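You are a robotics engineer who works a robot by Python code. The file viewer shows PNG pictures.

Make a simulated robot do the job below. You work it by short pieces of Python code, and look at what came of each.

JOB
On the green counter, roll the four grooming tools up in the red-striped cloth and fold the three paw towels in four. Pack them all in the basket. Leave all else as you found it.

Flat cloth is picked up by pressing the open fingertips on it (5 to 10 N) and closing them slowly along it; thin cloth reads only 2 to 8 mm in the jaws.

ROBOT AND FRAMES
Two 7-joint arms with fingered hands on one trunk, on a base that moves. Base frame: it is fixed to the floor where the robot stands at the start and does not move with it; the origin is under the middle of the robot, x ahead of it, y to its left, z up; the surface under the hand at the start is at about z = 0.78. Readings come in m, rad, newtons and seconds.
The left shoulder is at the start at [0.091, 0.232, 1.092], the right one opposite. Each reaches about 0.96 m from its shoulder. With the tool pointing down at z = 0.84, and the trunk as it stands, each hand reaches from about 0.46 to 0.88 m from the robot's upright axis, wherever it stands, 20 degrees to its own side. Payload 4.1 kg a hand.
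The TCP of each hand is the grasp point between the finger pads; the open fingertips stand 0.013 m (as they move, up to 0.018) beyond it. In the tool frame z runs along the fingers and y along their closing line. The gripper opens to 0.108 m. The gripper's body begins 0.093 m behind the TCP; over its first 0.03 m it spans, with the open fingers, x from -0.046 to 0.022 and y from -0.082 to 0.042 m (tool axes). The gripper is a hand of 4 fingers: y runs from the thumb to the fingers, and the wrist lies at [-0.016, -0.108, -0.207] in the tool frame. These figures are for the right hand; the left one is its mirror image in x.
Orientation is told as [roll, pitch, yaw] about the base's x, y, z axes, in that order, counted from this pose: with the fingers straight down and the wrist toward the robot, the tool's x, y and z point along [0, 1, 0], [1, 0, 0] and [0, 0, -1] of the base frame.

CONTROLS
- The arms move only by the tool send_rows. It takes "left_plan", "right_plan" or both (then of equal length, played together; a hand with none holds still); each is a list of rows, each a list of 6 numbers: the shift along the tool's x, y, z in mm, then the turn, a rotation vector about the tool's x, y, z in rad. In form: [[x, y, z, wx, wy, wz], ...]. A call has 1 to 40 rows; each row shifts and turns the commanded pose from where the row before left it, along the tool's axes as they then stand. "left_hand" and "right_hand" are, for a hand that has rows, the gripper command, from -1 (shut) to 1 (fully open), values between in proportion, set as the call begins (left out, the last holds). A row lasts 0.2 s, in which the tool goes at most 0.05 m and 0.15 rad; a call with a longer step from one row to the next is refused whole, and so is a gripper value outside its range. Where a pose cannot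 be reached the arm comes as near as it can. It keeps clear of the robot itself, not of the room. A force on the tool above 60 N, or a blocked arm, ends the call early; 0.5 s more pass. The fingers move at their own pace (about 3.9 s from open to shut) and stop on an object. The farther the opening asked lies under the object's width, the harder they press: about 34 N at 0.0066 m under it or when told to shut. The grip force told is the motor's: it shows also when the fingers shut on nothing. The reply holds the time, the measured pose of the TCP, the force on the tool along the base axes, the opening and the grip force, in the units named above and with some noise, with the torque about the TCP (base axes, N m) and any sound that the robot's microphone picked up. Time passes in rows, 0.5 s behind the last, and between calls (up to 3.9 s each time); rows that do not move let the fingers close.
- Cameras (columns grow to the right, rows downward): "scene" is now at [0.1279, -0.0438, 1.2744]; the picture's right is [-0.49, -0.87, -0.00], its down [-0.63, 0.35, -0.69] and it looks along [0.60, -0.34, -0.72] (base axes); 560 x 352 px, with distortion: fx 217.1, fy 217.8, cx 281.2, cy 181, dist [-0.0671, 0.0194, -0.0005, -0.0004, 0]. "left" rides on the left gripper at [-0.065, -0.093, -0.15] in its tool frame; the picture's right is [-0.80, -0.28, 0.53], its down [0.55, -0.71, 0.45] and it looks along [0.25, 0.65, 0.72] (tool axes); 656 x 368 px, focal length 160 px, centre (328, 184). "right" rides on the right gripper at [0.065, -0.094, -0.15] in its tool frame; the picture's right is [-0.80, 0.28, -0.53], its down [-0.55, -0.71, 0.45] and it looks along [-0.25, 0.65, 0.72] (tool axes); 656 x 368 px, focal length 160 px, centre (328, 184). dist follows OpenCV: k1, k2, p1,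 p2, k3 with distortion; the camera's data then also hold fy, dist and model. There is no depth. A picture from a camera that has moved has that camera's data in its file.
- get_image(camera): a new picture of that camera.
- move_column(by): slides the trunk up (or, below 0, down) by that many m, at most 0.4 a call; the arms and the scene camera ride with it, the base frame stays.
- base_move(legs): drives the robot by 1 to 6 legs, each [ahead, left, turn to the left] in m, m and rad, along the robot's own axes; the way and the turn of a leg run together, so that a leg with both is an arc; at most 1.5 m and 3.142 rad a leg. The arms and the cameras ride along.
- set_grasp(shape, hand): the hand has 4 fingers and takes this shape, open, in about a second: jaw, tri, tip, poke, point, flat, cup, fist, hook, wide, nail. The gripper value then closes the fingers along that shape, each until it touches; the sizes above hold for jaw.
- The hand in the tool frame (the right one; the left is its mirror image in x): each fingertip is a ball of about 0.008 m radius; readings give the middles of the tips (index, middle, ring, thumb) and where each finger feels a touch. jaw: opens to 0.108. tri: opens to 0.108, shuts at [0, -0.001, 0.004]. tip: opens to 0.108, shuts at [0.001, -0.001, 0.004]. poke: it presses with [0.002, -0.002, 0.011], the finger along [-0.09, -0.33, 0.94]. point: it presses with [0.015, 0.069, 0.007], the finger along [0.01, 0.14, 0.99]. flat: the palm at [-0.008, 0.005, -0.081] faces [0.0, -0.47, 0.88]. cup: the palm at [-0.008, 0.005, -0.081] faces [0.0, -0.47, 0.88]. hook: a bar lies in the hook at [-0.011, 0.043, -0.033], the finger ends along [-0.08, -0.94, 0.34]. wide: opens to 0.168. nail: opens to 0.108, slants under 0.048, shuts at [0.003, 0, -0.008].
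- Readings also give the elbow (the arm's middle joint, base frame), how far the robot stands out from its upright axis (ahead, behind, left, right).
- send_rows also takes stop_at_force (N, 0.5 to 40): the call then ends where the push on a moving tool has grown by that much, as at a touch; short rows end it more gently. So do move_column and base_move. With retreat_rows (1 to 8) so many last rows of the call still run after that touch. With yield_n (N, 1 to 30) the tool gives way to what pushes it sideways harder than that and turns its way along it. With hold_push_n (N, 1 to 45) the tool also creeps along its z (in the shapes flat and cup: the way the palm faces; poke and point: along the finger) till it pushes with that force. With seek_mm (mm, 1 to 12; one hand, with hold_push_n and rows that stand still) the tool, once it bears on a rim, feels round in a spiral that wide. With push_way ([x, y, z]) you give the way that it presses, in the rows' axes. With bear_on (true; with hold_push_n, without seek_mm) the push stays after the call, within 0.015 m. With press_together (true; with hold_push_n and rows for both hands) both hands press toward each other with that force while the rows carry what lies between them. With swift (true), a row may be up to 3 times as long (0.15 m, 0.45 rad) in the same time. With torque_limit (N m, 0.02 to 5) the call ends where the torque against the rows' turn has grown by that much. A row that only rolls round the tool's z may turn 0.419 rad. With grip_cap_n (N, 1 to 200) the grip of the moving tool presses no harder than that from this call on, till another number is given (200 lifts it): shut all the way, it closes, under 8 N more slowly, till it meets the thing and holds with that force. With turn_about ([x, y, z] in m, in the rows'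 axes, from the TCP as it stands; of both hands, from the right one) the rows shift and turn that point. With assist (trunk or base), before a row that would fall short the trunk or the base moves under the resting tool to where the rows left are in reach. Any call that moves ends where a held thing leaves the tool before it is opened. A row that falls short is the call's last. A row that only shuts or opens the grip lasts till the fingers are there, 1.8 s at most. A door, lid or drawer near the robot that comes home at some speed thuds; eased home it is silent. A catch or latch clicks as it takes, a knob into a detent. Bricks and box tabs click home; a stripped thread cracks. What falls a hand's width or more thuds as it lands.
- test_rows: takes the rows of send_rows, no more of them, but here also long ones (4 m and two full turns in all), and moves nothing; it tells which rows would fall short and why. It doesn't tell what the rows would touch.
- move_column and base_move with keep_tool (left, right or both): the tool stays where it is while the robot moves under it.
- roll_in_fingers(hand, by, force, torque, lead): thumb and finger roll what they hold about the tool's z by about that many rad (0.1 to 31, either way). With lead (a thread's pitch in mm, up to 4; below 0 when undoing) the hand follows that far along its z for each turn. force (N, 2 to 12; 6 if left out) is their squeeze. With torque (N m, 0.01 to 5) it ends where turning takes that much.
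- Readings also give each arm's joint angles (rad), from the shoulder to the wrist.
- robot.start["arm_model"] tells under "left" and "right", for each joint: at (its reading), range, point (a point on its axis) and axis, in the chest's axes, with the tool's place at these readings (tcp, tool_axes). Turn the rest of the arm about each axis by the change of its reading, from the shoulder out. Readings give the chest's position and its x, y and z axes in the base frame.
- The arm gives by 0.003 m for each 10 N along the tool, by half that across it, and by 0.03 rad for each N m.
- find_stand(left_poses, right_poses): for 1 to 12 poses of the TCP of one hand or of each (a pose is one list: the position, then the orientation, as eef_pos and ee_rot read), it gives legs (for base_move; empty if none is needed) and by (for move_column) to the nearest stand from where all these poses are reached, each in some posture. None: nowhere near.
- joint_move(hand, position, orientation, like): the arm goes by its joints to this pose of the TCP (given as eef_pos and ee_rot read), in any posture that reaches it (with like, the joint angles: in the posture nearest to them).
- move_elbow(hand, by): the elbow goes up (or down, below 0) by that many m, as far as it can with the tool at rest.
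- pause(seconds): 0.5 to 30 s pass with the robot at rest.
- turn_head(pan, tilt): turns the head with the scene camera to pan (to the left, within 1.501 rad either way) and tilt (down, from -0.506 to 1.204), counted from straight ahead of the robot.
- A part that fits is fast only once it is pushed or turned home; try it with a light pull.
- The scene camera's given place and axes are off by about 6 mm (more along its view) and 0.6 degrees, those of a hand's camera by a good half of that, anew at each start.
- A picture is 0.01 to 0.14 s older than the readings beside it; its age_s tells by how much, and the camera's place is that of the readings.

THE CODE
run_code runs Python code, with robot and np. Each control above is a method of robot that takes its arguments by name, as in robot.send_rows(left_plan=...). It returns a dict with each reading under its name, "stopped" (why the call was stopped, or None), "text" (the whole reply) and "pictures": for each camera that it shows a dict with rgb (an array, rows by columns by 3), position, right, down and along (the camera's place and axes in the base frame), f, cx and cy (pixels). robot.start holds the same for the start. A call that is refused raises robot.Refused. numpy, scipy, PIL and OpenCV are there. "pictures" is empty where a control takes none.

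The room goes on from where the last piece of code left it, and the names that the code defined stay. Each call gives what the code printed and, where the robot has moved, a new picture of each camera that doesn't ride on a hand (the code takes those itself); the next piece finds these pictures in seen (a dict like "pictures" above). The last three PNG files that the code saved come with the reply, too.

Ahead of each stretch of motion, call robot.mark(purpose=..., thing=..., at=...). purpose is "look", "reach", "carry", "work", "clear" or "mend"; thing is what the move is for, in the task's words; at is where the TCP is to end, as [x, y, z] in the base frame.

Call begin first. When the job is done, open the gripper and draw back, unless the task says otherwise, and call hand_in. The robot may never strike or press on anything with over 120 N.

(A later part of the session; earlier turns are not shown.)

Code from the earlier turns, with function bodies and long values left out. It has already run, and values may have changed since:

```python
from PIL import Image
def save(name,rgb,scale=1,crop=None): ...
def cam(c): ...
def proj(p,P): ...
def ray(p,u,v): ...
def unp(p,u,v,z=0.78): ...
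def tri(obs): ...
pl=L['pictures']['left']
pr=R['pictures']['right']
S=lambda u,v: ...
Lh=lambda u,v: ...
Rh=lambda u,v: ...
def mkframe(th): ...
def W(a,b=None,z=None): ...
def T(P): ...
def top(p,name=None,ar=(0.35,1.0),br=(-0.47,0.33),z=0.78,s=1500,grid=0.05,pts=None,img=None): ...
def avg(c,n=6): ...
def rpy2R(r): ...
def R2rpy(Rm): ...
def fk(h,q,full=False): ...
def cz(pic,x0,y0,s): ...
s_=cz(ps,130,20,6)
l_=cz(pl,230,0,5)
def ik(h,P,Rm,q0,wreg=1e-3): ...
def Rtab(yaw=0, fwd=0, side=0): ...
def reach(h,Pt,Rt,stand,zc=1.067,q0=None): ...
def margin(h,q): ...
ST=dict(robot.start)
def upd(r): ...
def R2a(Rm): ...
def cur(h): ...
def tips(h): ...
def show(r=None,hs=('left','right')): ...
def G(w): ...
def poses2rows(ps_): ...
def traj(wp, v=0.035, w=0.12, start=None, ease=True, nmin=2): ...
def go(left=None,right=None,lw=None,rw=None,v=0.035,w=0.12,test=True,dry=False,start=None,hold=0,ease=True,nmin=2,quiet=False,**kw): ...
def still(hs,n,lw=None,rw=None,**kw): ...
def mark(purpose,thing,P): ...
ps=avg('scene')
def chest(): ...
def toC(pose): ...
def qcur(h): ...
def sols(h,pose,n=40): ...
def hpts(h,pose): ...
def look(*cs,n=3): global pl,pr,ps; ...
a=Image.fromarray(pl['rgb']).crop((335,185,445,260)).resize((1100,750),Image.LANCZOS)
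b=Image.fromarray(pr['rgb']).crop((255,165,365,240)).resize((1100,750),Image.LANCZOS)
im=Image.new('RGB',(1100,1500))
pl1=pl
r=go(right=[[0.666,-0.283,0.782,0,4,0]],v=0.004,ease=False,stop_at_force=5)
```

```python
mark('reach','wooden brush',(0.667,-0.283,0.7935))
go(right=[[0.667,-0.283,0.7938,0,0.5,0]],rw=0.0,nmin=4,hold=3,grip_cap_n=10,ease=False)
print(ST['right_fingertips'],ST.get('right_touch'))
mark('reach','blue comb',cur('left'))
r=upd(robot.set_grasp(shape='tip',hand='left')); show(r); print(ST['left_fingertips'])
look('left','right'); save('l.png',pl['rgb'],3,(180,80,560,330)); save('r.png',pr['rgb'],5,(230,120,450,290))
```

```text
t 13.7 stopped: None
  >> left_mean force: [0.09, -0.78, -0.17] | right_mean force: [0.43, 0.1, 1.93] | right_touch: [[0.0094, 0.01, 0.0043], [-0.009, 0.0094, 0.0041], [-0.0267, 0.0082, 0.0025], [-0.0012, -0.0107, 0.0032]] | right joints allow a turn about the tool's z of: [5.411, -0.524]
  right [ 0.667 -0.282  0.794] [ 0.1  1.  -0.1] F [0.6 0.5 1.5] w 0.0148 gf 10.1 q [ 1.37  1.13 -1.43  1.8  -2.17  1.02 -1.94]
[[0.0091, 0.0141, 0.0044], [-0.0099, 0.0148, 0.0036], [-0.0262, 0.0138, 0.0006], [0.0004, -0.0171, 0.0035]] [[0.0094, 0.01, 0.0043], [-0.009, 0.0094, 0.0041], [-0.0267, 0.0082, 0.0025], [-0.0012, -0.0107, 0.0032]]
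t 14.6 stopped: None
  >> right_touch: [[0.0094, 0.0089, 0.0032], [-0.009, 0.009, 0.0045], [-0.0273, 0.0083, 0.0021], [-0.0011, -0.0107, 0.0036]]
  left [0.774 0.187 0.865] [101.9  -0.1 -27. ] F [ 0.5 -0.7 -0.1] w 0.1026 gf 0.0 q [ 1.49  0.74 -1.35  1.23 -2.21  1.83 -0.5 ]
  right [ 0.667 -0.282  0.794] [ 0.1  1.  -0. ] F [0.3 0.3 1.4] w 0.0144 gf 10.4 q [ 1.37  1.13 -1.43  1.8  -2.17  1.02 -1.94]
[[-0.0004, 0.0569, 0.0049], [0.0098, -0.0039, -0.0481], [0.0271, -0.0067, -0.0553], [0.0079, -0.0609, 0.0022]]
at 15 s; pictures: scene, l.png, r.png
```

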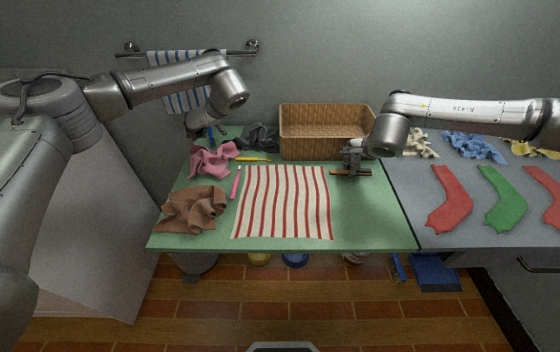

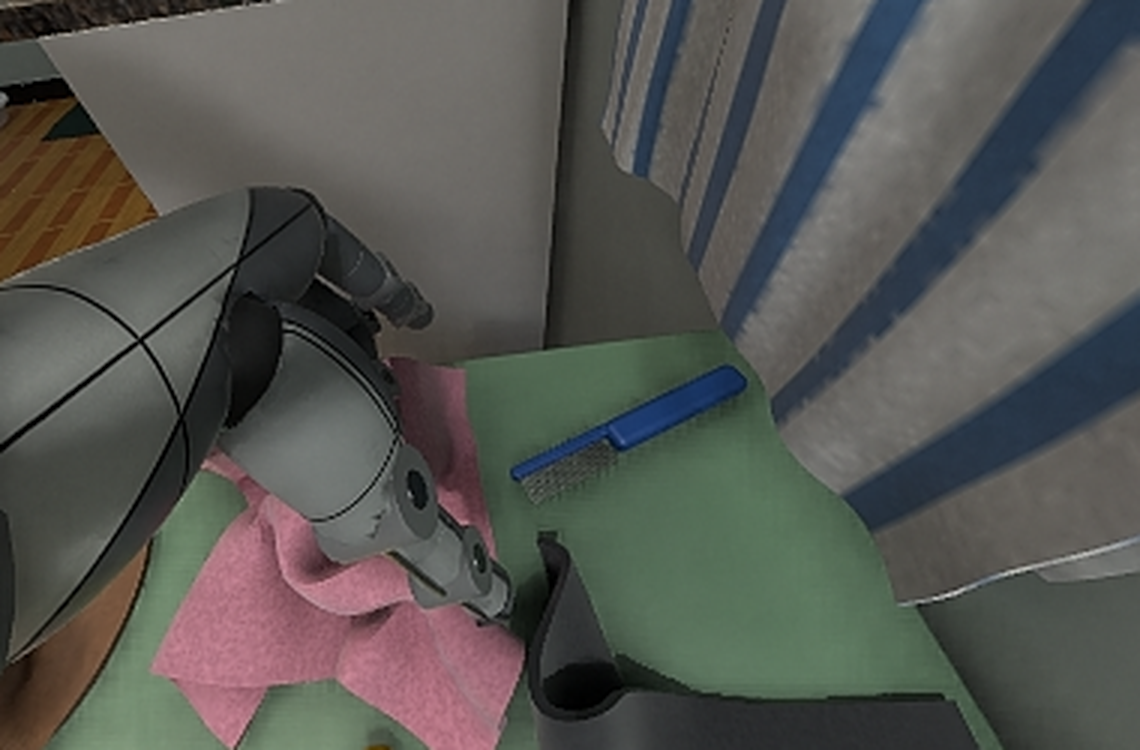

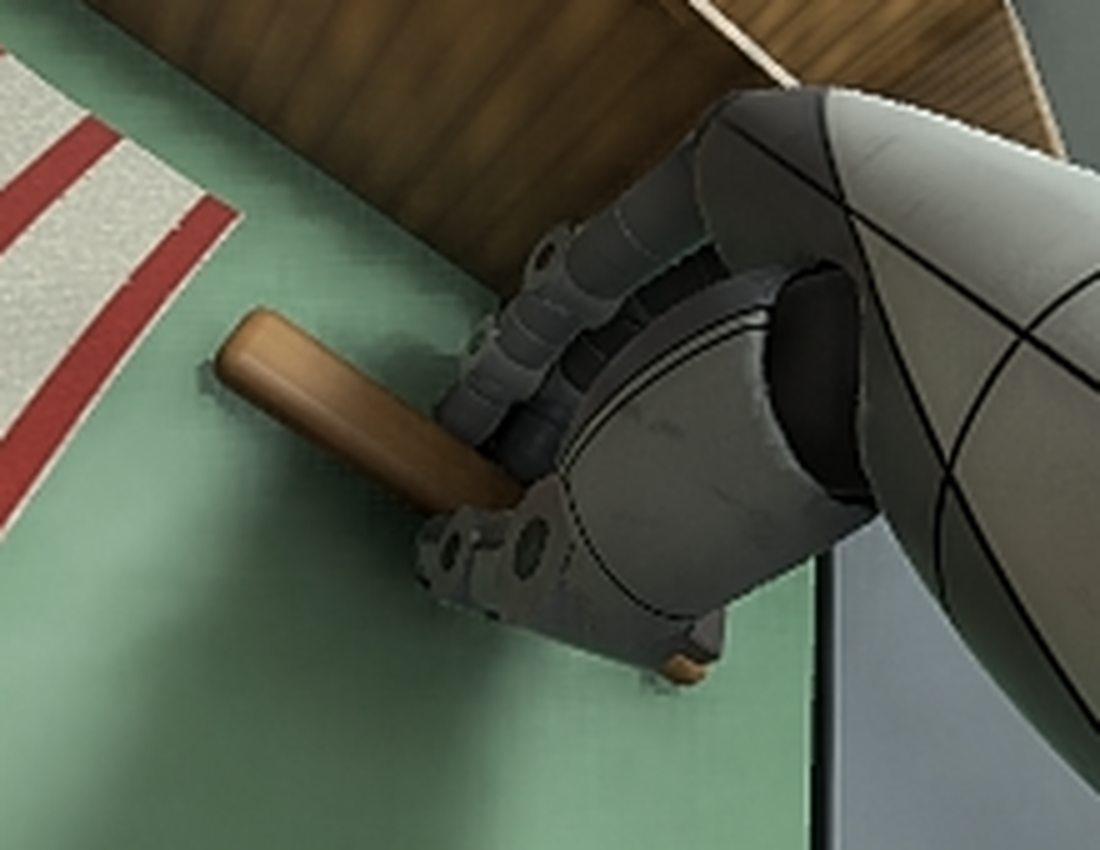

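```python
h2=lambda pic:(lambda u,v:(pic,u/2-0.25,v/2-0.25))
a_=h2(pl1)
for nm,o in dict(low_r=[s_(622,537),l_(872,523),a_(958,562)],s1=[s_(585,541),l_(822,545),a_(930,502)],s2=[l_(757,585),a_(881,441)],s3=[l_(693,612),a_(846,382)],comb_tip=[l_(775,826),a_(703,475)],comb_end=[l_(690,677),a_(852,409)]).items():
    P,e=tri(o);print(nm,T(P).round(3),e)
for pose in ([0.865,0.208,0.791,105,0,-36],[0.865,0.208,0.791,105,0,-42]):
    print(pose,hpts('left',pose))
# pink towel heights near the comb
print('pink far-left corner',T(tri([Lh(727,349),S(218,297),Rh(440,13)])[0]), 'pink hump',T(tri([Lh(836,304),S(383,278),Rh(533,117)])[0]))
go(left=[[0.835,0.199,0.83,105,0,-40],[0.865,0.208,0.791,105,0,-40]],dry=True);
```

```text
low_r [0.873 0.109 0.892] [array([-0. ,  0.1]), array([ 0.8, -0.5]), array([-1.3, -2.8])]
s1 [0.88  0.131 0.887] [array([0.3, 0.3]), array([ 0.7, -0.5]), array([-1.7, -3.9])]
s2 [0.886 0.165 0.873] [array([1.1, 0.3]), array([ 0.5, -2.7])]
s3 [0.884 0.199 0.875] [array([0.5, 0.3]), array([ 0.5, -1.3])]
comb_tip [0.801 0.192 0.785] [array([0.3, 0. ]), array([ 0.1, -0.5])]
comb_end [0.931 0.23  0.791] [array([0.4, 0.2]), array([ 0.2, -0.7])]
[0.865, 0.208, 0.791, 105, 0, -36] {'cam': array([0.855, 0.108, 0.951]), 'wrist': array([0.763, 0.069, 0.949]), 'k_in': array([0.816, 0.241, 0.887]), 'k_out': array([0.757, 0.226, 0.842]), 't_in': array([0.843, 0.117, 0.895]), 't_out': array([0.784, 0.101, 0.85 ]), 'idx': array([0.87 , 0.225, 0.793]), 'mid': array([0.856, 0.221, 0.782]), 'ring': array([0.839, 0.217, 0.775]), 'thumb': array([0.871, 0.194, 0.789])}
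[0.865, 0.208, 0.791, 105, 0, -42] {'cam': array([0.839, 0.104, 0.946]), 'wrist': array([0.748, 0.065, 0.934]), 'k_in': array([0.807, 0.239, 0.882]), 'k_out': array([0.752, 0.224, 0.831]), 't_in': array([0.833, 0.115, 0.889]), 't_out': array([0.779, 0.1  , 0.839]), 'idx': array([0.87 , 0.225, 0.794]), 'mid': array([0.857, 0.221, 0.781]), 'ring': array([0.841, 0.217, 0.772]), 'thumb': array([0.871, 0.194, 0.789])}
pink far-left corner [0.748 0.237 0.845] pink hump [0.782 0.107 0.829]
5 rows: every row is in reach
left fingertips at the last pose, as now bent (base frame): [[0.889, -0.096, 0.788], [0.838, -0.15, 0.822], [0.82, -0.151, 0.816], [0.863, -0.212, 0.785]]
at 15 s; pictures: scene
```

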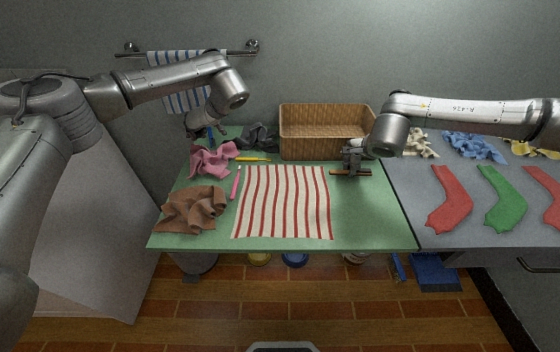

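```python
mark('carry','wooden brush onto the red-striped cloth',(0.549,-0.062,0.797))
go(right=[[0.660,-0.275,0.822,0,0.5,0],[0.60,-0.17,0.835,0,0.5,0],[0.551,-0.068,0.815,0,0.5,0],[0.549,-0.062,0.7972,0,0.5,0]],
   left=[[0.785,0.189,0.866,103,0,-29],[0.81,0.194,0.86,105,0,-33],[0.84,0.201,0.835,107,0,-36],[0.855,0.205,0.815,107,0,-37]],lw=0.036,v=[0.02,0.04,0.04,0.01])
print(ST['left_fingertips'],ST.get('right_touch'),ST.get('left_touch'));print(tips('left').round(4))
look('left','right'); save('l.png',pl['rgb'],4,(220,100,500,300)); save('r.png',pr['rgb'],3,(130,60,530,330))
top(pl,'t_l.png',ar=(0.76,0.98),br=(0.10,0.32),s=3200,z=0.786,grid=0.02);
```

```text
t 18.2 stopped: None
  >> right_touch: [[0.0089, 0.0081, 0.004], [-0.009, 0.0076, 0.0034], [-0.0276, 0.0084, 0.003], [-0.0014, -0.0111, 0.0039]] | left joints allow a turn about the tool's z of: [1.745, -0.873] | right joints allow a turn about the tool's z of: [4.887, -1.047]
  left [0.855 0.205 0.816] [107.1  -0.  -37. ] F [-1.3  0.4 -0.9] w 0.0342 gf 0.0 q [ 1.44  0.54 -1.38  0.82 -2.38  1.62 -0.46]
  right [ 0.549 -0.061  0.796] [0.1 0.4 0.1] F [-0.7 -0.5  0.3] w 0.0144 gf 9.6 q [ 1.5   0.62 -1.41  1.98 -2.26  1.5  -1.42]
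[[0.0002, 0.0252, 0.0047], [0.0095, -0.0042, -0.0514], [0.0276, -0.0061, -0.0601], [0.0022, -0.0264, 0.0027]] [[0.0089, 0.0081, 0.004], [-0.009, 0.0076, 0.0034], [-0.0276, 0.0084, 0.003], [-0.0014, -0.0111, 0.0039]] None
[[0.85  0.23  0.812]
 [0.819 0.19  0.851]
 [0.801 0.182 0.847]
 [0.863 0.18  0.812]]
at 18 s; pictures: scene, l.png, r.png, t_l.png
```

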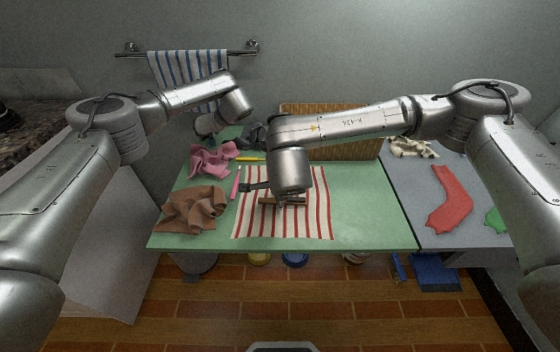

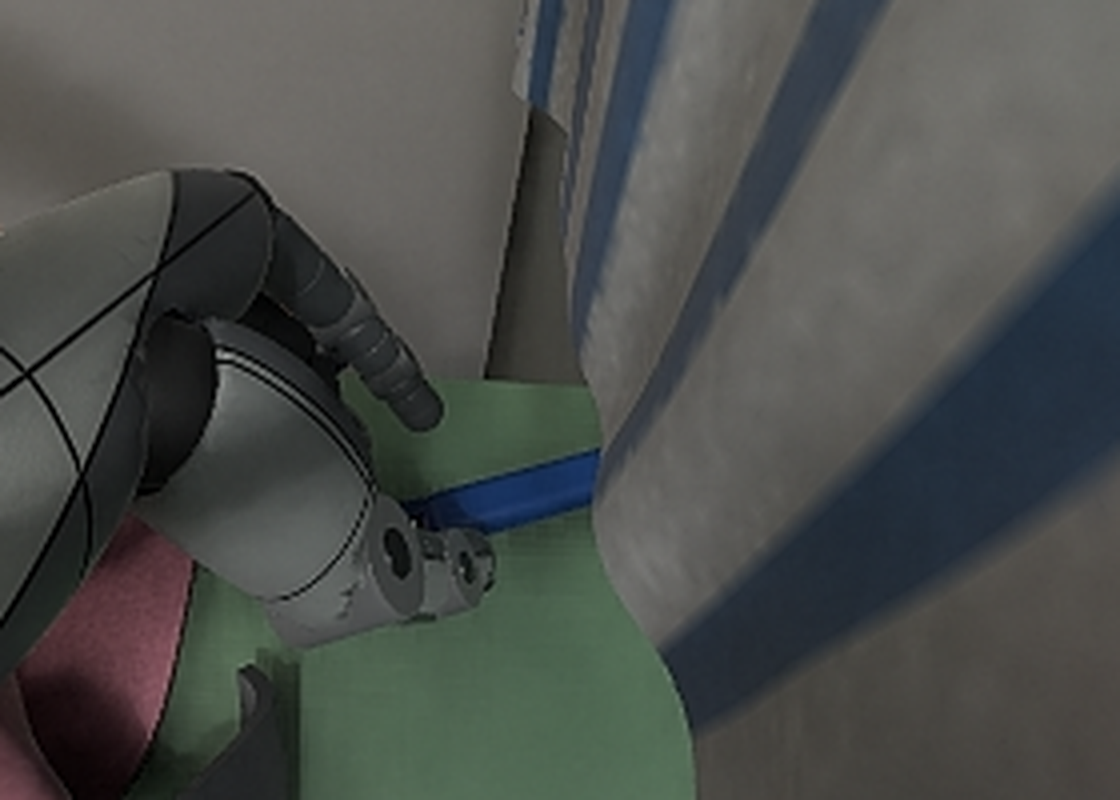

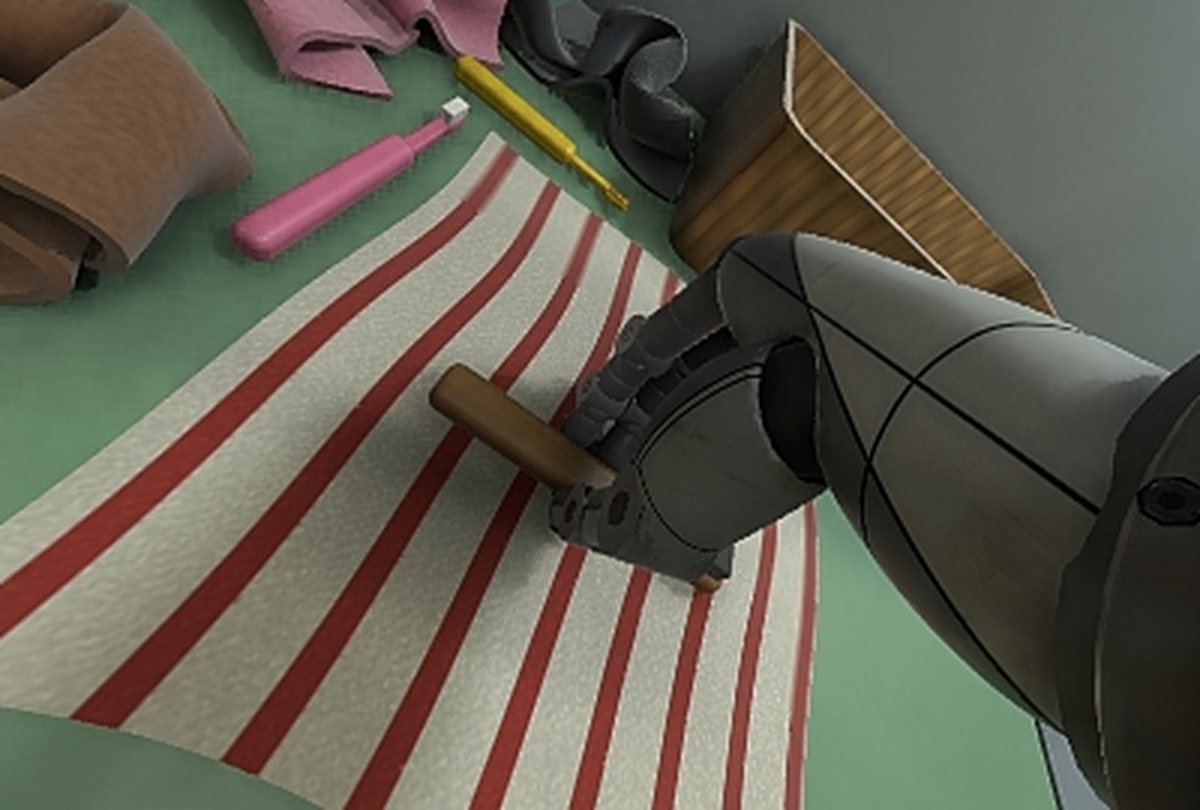

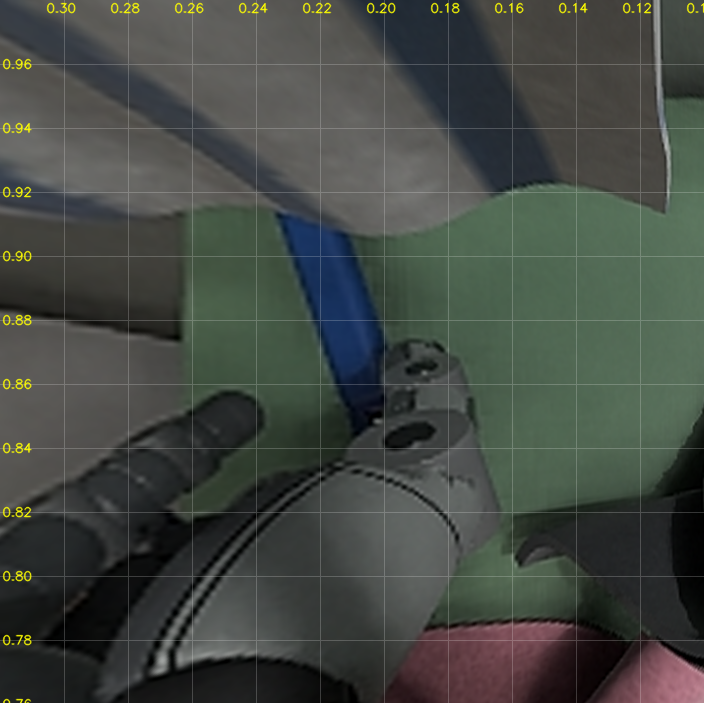

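```python
mark('reach','blue comb',(0.863,0.2065,0.792))
cr=cur('right')
r=go(left=[[0.863,0.2065,0.799,107.5,0,-37],[0.863,0.2065,0.788,107.5,0,-37]],right=[cr,cr],rw=0.034,v=[0.008,0.004],ease=False,stop_at_force=5)
print(tips('left').round(4))
look('left'); save('l.png',pl['rgb'],4,(220,100,500,300))
```

```text
t 20.0 stopped: stopped in row 6 (left hand): the force on the tool changed by as much as was asked; the commanded pose now lies on the row's line, as far along as the tool got
  >> left_touch: [-, -, -, [0.0083, -0.0278, 0.0119]] | left joints allow a turn about the tool's z of: [1.745, -0.524] | right joints allow a turn about the tool's z of: [4.887, -1.047] | stopped in row 6 (left hand): the force on the tool changed by as much as was asked; the commanded pose now lies on the row's line, as far along as the tool got
  left [0.863 0.206 0.795] [107.1  -0.1 -37. ] F [-0.1  0.1  1.6] w 0.0346 gf 0.1 q [ 1.43  0.5  -1.38  0.74 -2.39  1.57 -0.48]
  right [ 0.549 -0.061  0.796] [0.1 0.4 0.1] F [-0.9 -0.   0.2] w 0.031 gf 0.2 q [ 1.5   0.62 -1.41  1.98 -2.26  1.5  -1.42]
[[0.858 0.231 0.791]
 [0.827 0.191 0.831]
 [0.809 0.183 0.827]
 [0.87  0.181 0.792]]
at 20 s; pictures: scene, l.png
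```

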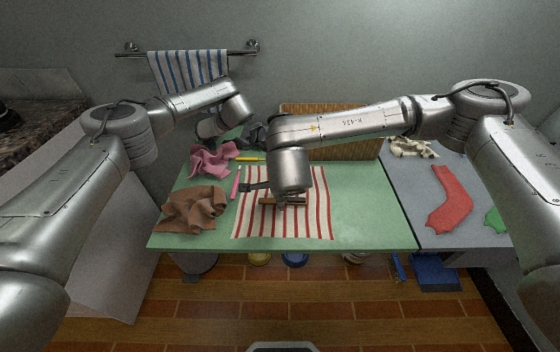

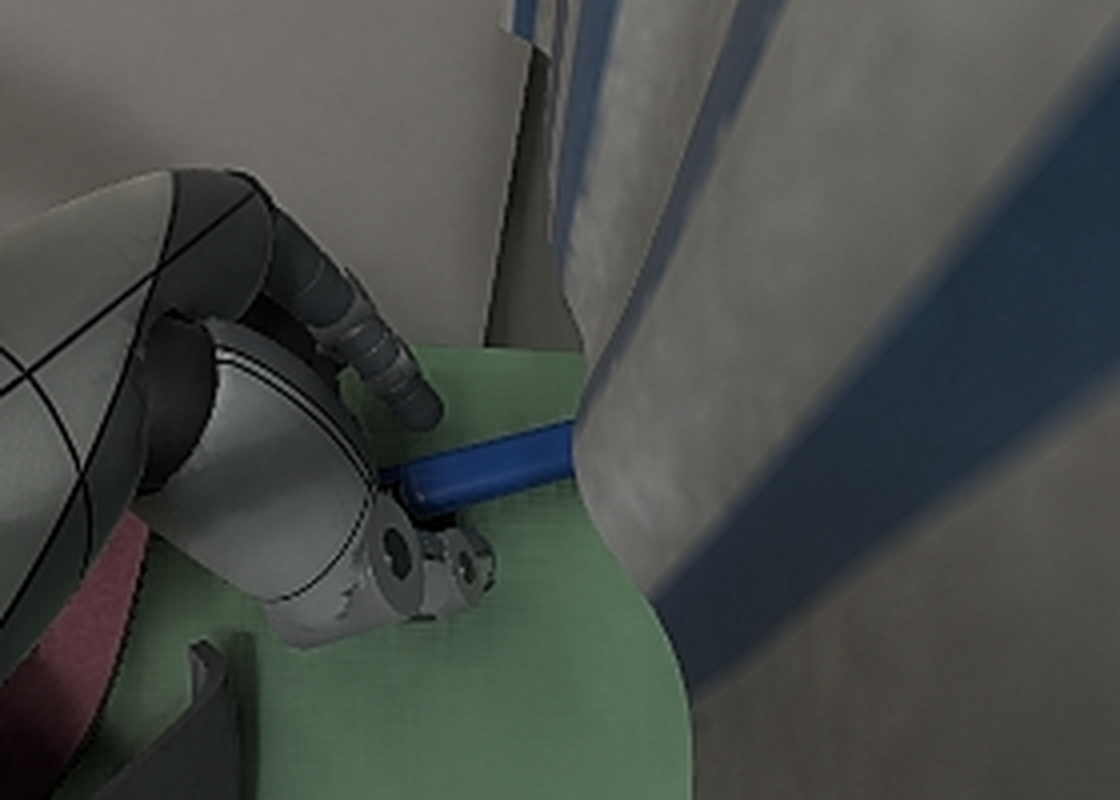

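```python
mark('reach','blue comb',(0.863,0.2065,0.7935))
cl=[0.8635,0.2065,0.7937,107.5,-3.5,-37]
r=go(left=[[0.8635,0.2065,0.7942,107.5,-2,-37],cl,cl],right=[[0.549,-0.063,0.83,0,0,0],[0.52,-0.16,0.875,0,0,0],[0.49,-0.27,0.88,0,0,0]],lw=0.0,v=[0.015,0.035,0.035],grip_cap_n=12)
print(ST['left_fingertips'])
look('left','scene'); save('l.png',pl['rgb'],4,(220,100,500,300))
top(ps,'t_s.png',ar=(0.40,0.76),br=(-0.25,0.15),s=2600,z=0.786,grid=0.02);
```

```text
t 23.4 stopped: None
  >> left_touch: [[-0.0001, 0.0068, 0.0059], -, -, [0.0001, -0.0113, 0.0034]] | left joints allow a turn about the tool's z of: [1.571, -0.698] | right joints allow a turn about the tool's z of: [5.236, -0.873]
  left [0.864 0.206 0.794] [107.7  -3.2 -37.3] F [0.6 0.1 0. ] w 0.0122 gf 6.9 q [ 1.42  0.52 -1.36  0.75 -2.37  1.54 -0.45]
  right [ 0.49 -0.27  0.88] [ 0.1 -0.1  0.1] F [-0.8  0.6  0.5] w 0.031 gf 0.1 q [ 1.47  1.34 -1.3   2.39 -2.06  1.34 -1.66]
[[-0.0016, 0.0113, 0.0041], [0.0087, -0.0021, -0.0628], [0.027, -0.0046, -0.0713], [0.0004, -0.017, 0.0029]]
at 23 s; pictures: scene, l.png, t_s.png
```

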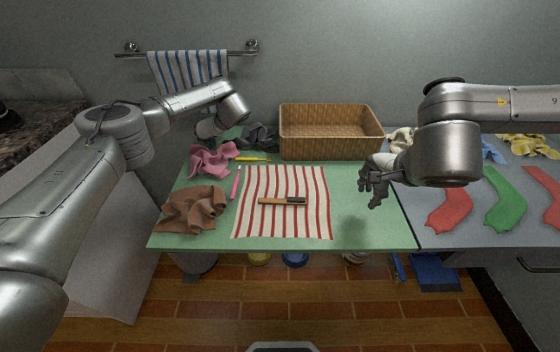

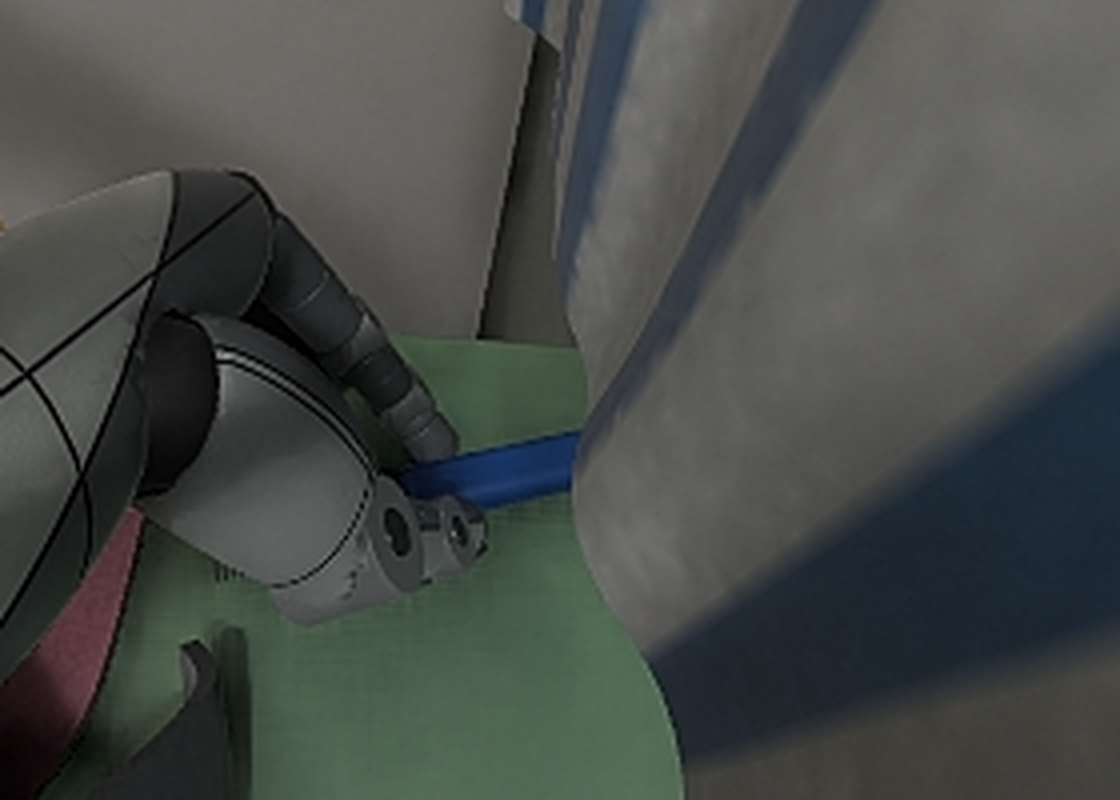

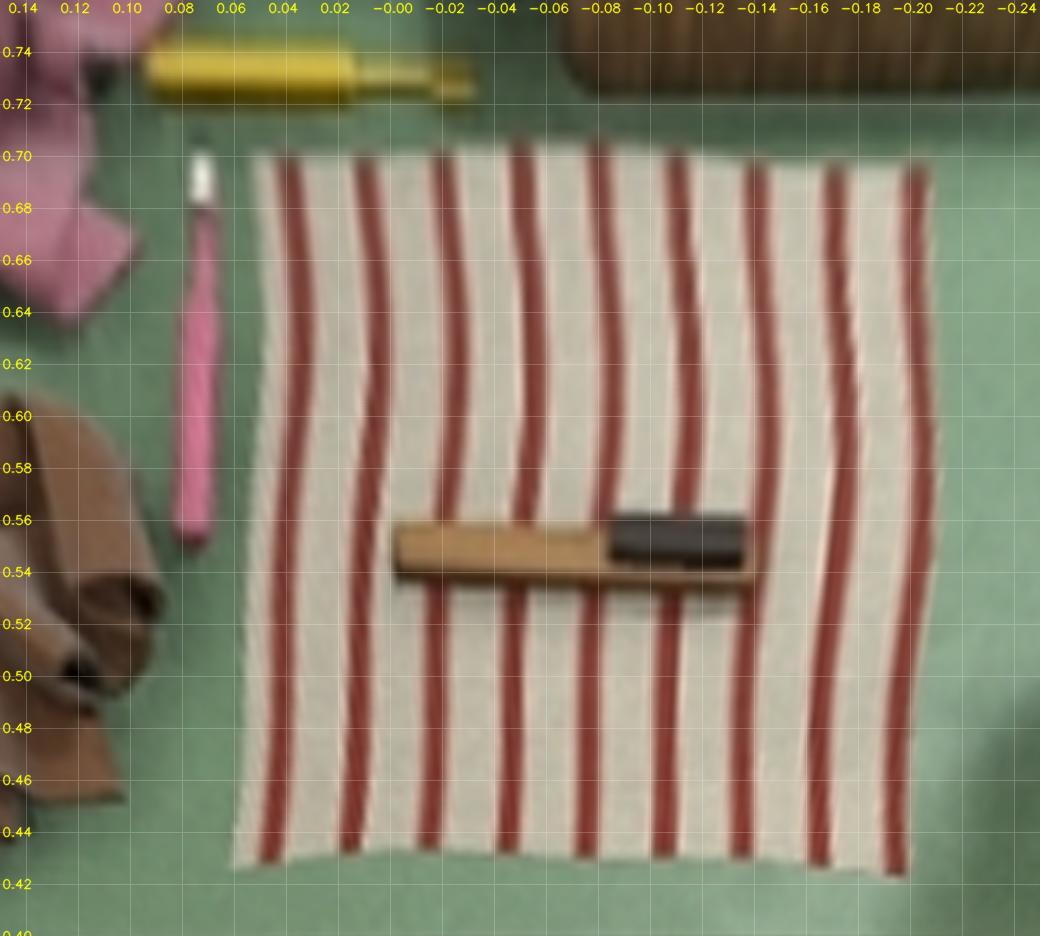

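```python
mark('carry','blue comb onto the red-striped cloth',(0.5315,-0.068,0.81))
go(left=[[0.855,0.204,0.822,107.5,-2,-37],[0.79,0.185,0.875,100,0,-37],[0.66,0.08,0.885,55,0,-37],[0.55,-0.05,0.85,8,0,-37],[0.531,-0.068,0.82,-1,-2,-37]],v=[0.015,0.035,0.04,0.04,0.02],w=0.135)
print(ST['left_fingertips'])
look('left','scene','right'); save('l.png',pl['rgb'],4,(220,100,500,300)); save('r.png',pr['rgb'],2)
top(ps,'t_s.png',ar=(0.40,0.76),br=(-0.25,0.15),s=2600,z=0.812,grid=0.02);
```

```text
t 28.7 stopped: None
  >> left_touch: [[-0.0005, 0.006, 0.0054], -, -, [-0.0004, -0.0097, 0.0034]] | left joints allow a turn about the tool's z of: [2.967, -6.283]
  left [ 0.531 -0.068  0.822] [ -0.9  -2.2 -37.1] F [-2.  -2.4 -0.5] w 0.0104 gf 5.7 q [ 1.44  0.97 -1.5   2.19 -2.46  0.84 -1.  ]
[[-0.0003, 0.0118, 0.0042], [0.0089, -0.0026, -0.063], [0.027, -0.0046, -0.0713], [0.0004, -0.017, 0.0029]]
at 29 s; pictures: scene, l.png, r.png, t_s.png
```

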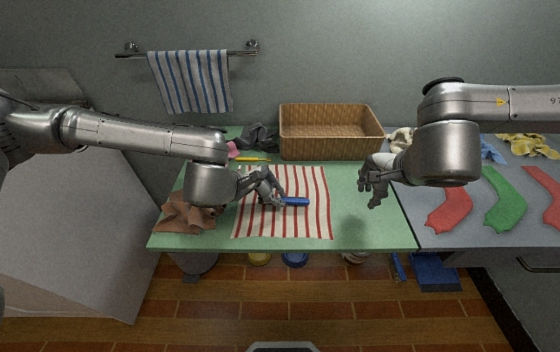

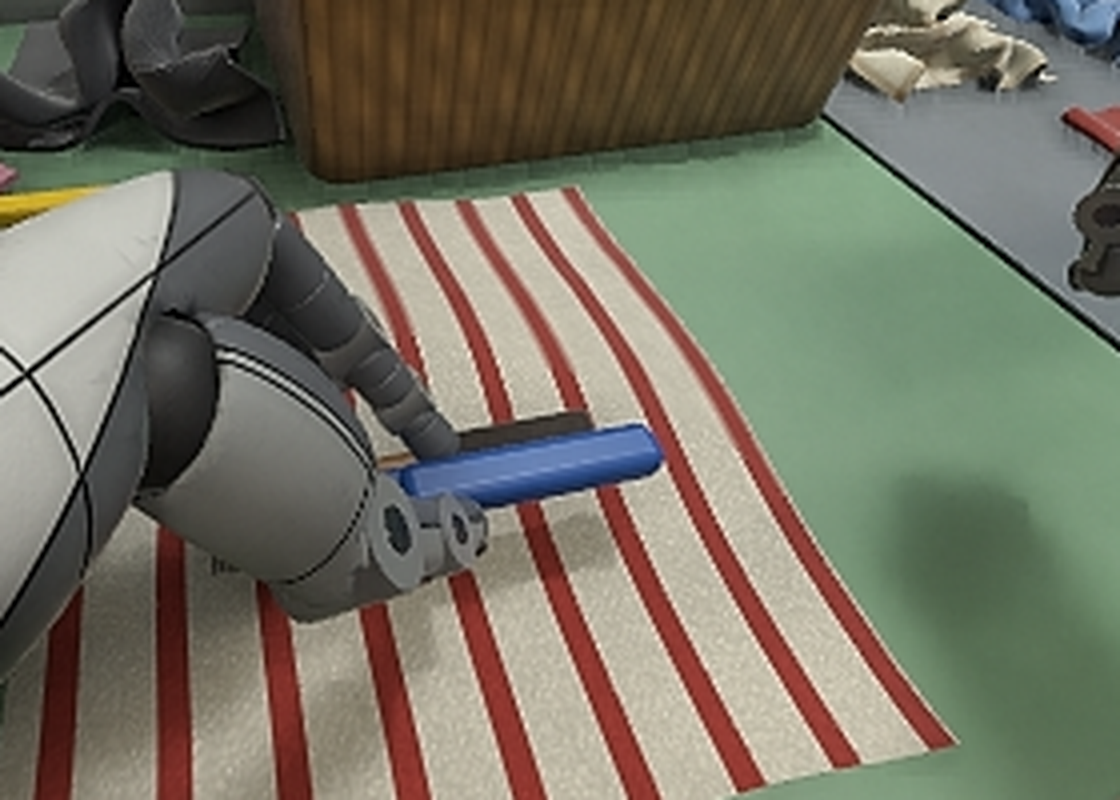

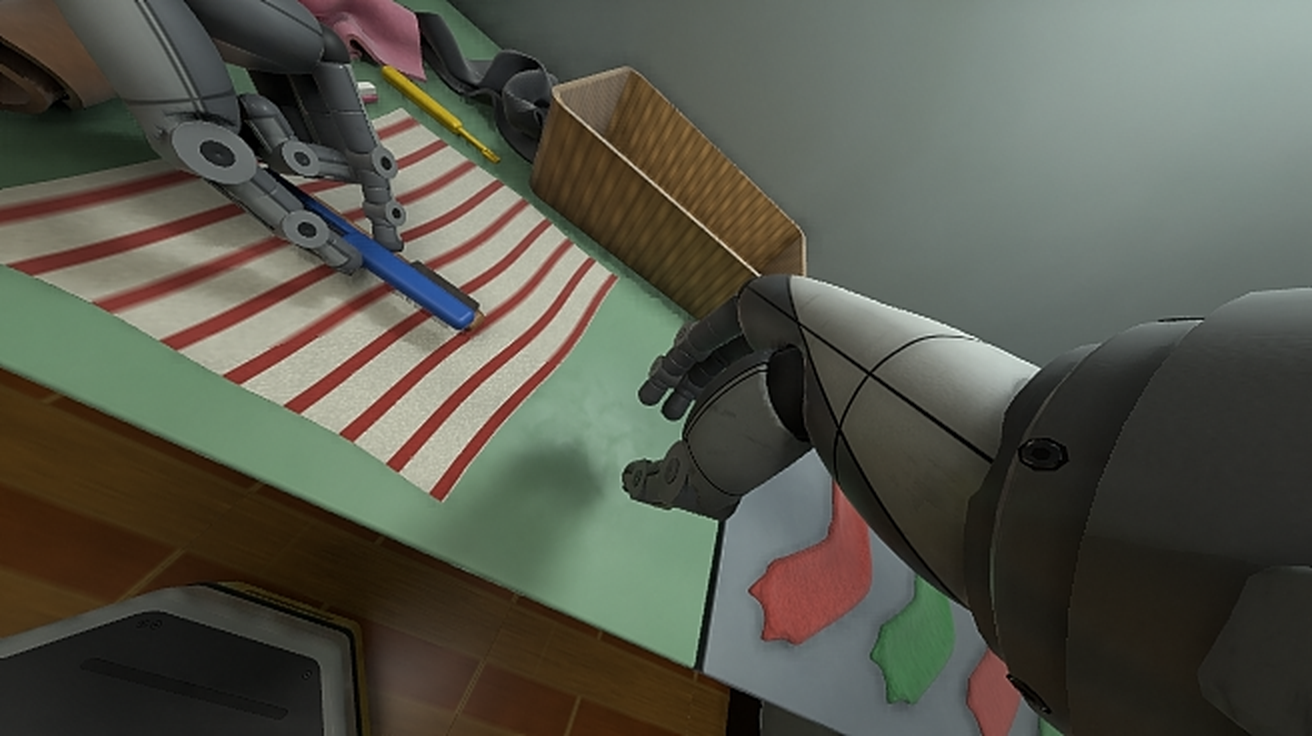

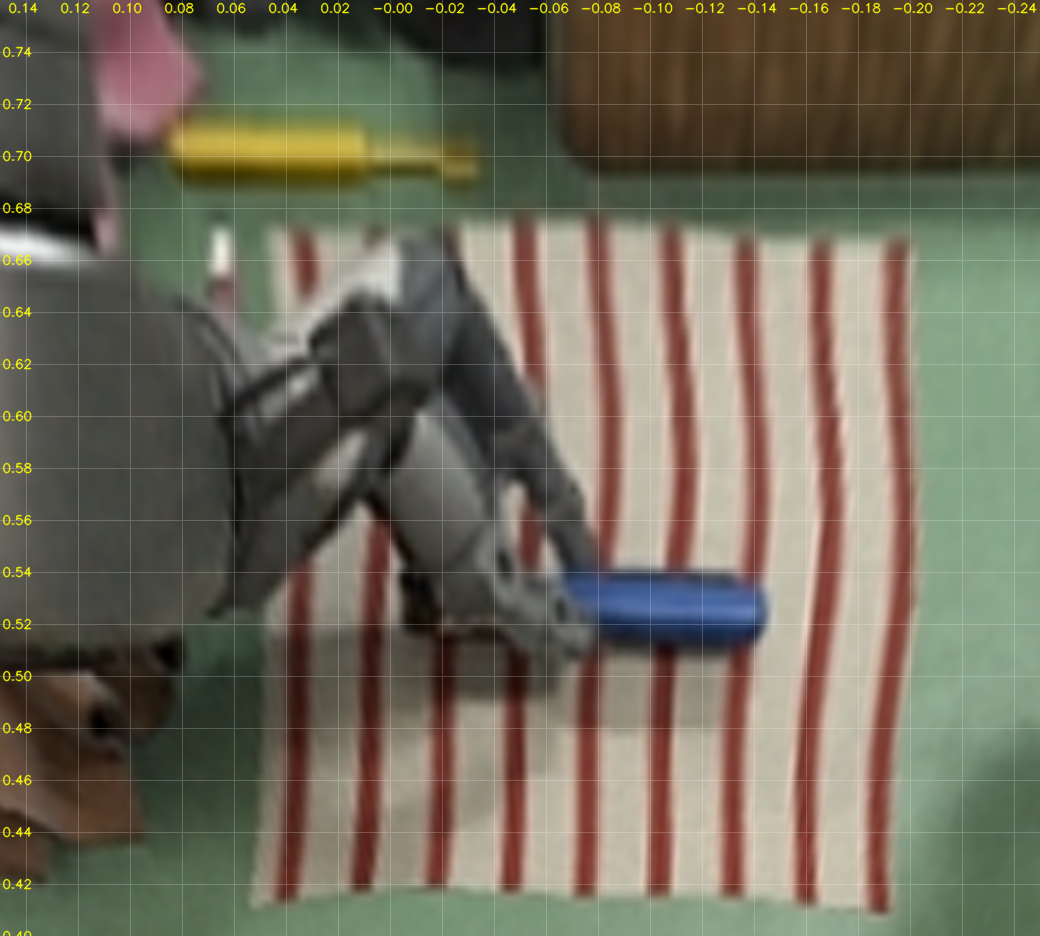

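```python
mark('carry','blue comb onto the red-striped cloth',(0.5315,-0.066,0.806))
go(left=[[0.531,-0.066,0.8055,-1,0,-37]],v=0.006)
still(['left'],2,lw=0.022)
look('right'); save('r.png',pr['rgb'],6,(110,50,290,200))
mark('reach','pink toothbrush',(0.625,0.073,0.82))
go(left=[[0.531,-0.060,0.83,0,0,-35],[0.57,0.0,0.865,40,0,-18],[0.618,0.066,0.845,84,0,-2],[0.626,0.072,0.825,88,0,0]],lw=0.032,v=[0.015,0.035,0.035,0.015],w=0.135)
look('left','scene'); save('l.png',pl['rgb'],3,(170,80,570,350))
top(ps,'t_s.png',ar=(0.40,0.76),br=(-0.25,0.15),s=2600,z=0.786,grid=0.02);
```

```text
t 30.0 stopped: None
  >> left_touch: [[-0.0009, 0.0068, 0.0055], -, -, [-0.0008, -0.0102, 0.002]] | left joints allow a turn about the tool's z of: [2.793, -6.283]
  left [ 0.531 -0.066  0.806] [ -0.9  -0.3 -37. ] F [-2.3 -1.9 -0.4] w 0.0104 gf 5.3 q [ 1.4   0.96 -1.5   2.2  -2.56  0.86 -0.97]
t 31.4 stopped: None
  >> left_mean force: [-3.33, -0.52, 0.03] | left_touch: [[0.0064, 0.0201, 0.0116], -, -, -] | right_mean force: [-0.24, 0.64, 0.44] | left joints allow a turn about the tool's z of: [2.793, -6.283]
  left [ 0.531 -0.066  0.806] [ -1.   -0.3 -37. ] F [-3.1 -1.8  0.5] w 0.022 gf 0.1 q [ 1.4   0.96 -1.5   2.2  -2.56  0.86 -0.97]
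t 35.7 stopped: None
  >> left joints allow a turn about the tool's z of: [2.094, -3.84]
  left [0.625 0.072 0.824] [88.2 -0.1 -0.3] F [-1.3 -2.1  0.5] w 0.0317 gf 0.0 q [ 1.72  0.63 -1.77  1.44 -1.6   1.74 -0.53]
at 36 s; pictures: scene, r.png, l.png, t_s.png
```

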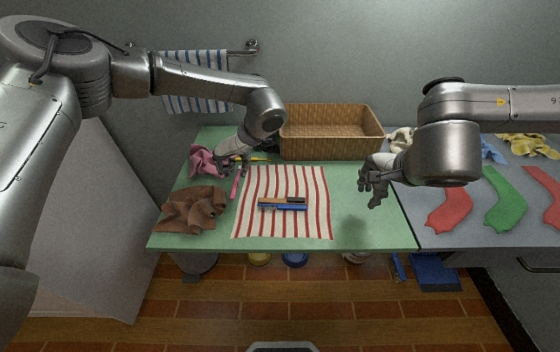

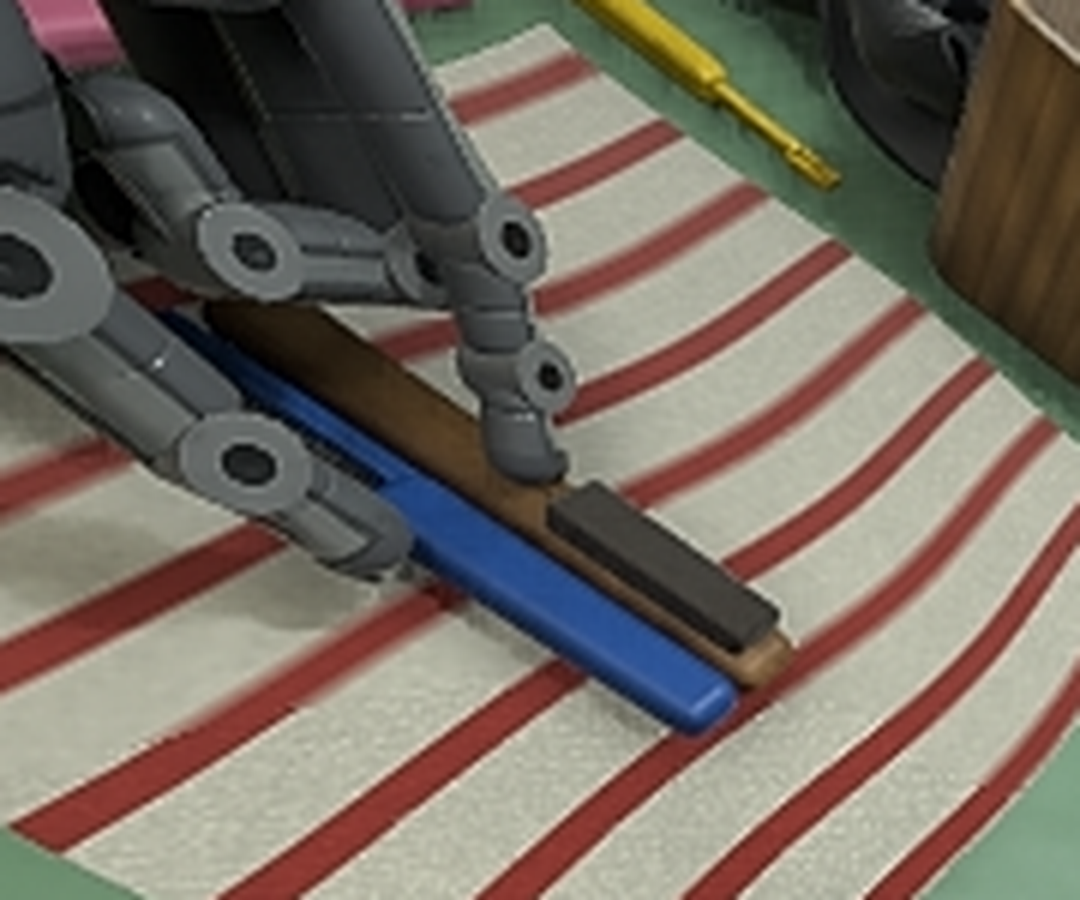

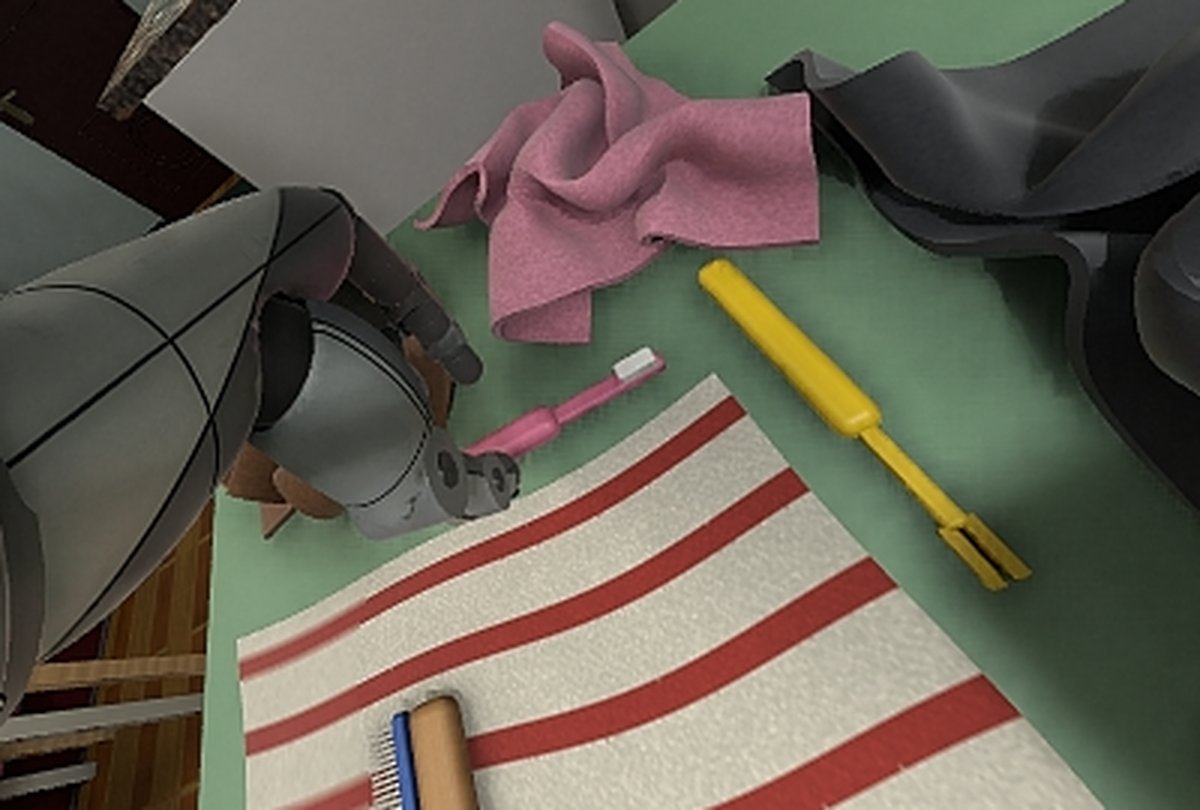

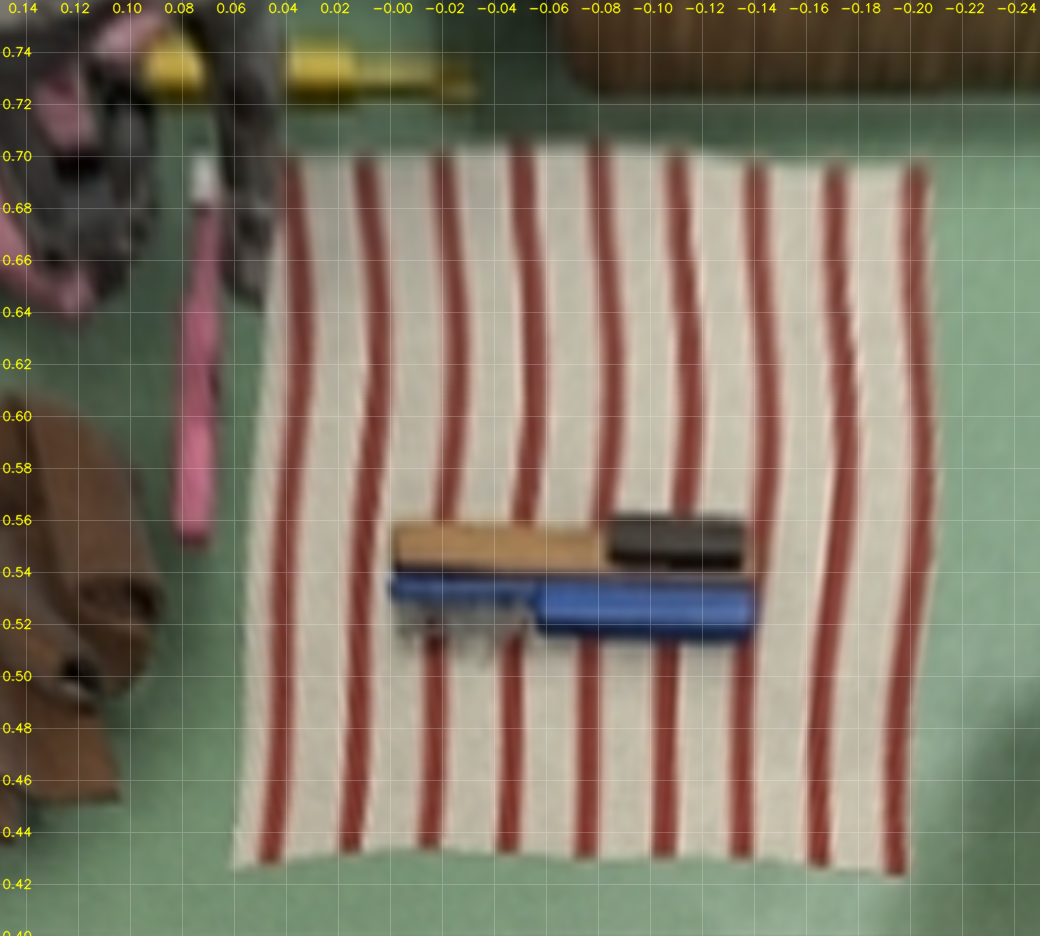

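```python
top(pl,'t_l.png',ar=(0.50,0.80),br=(-0.12,0.18),s=3400,z=0.787,grid=0.02); pl2=pl
```

```text
at 36 s; pictures: t_l.png
```

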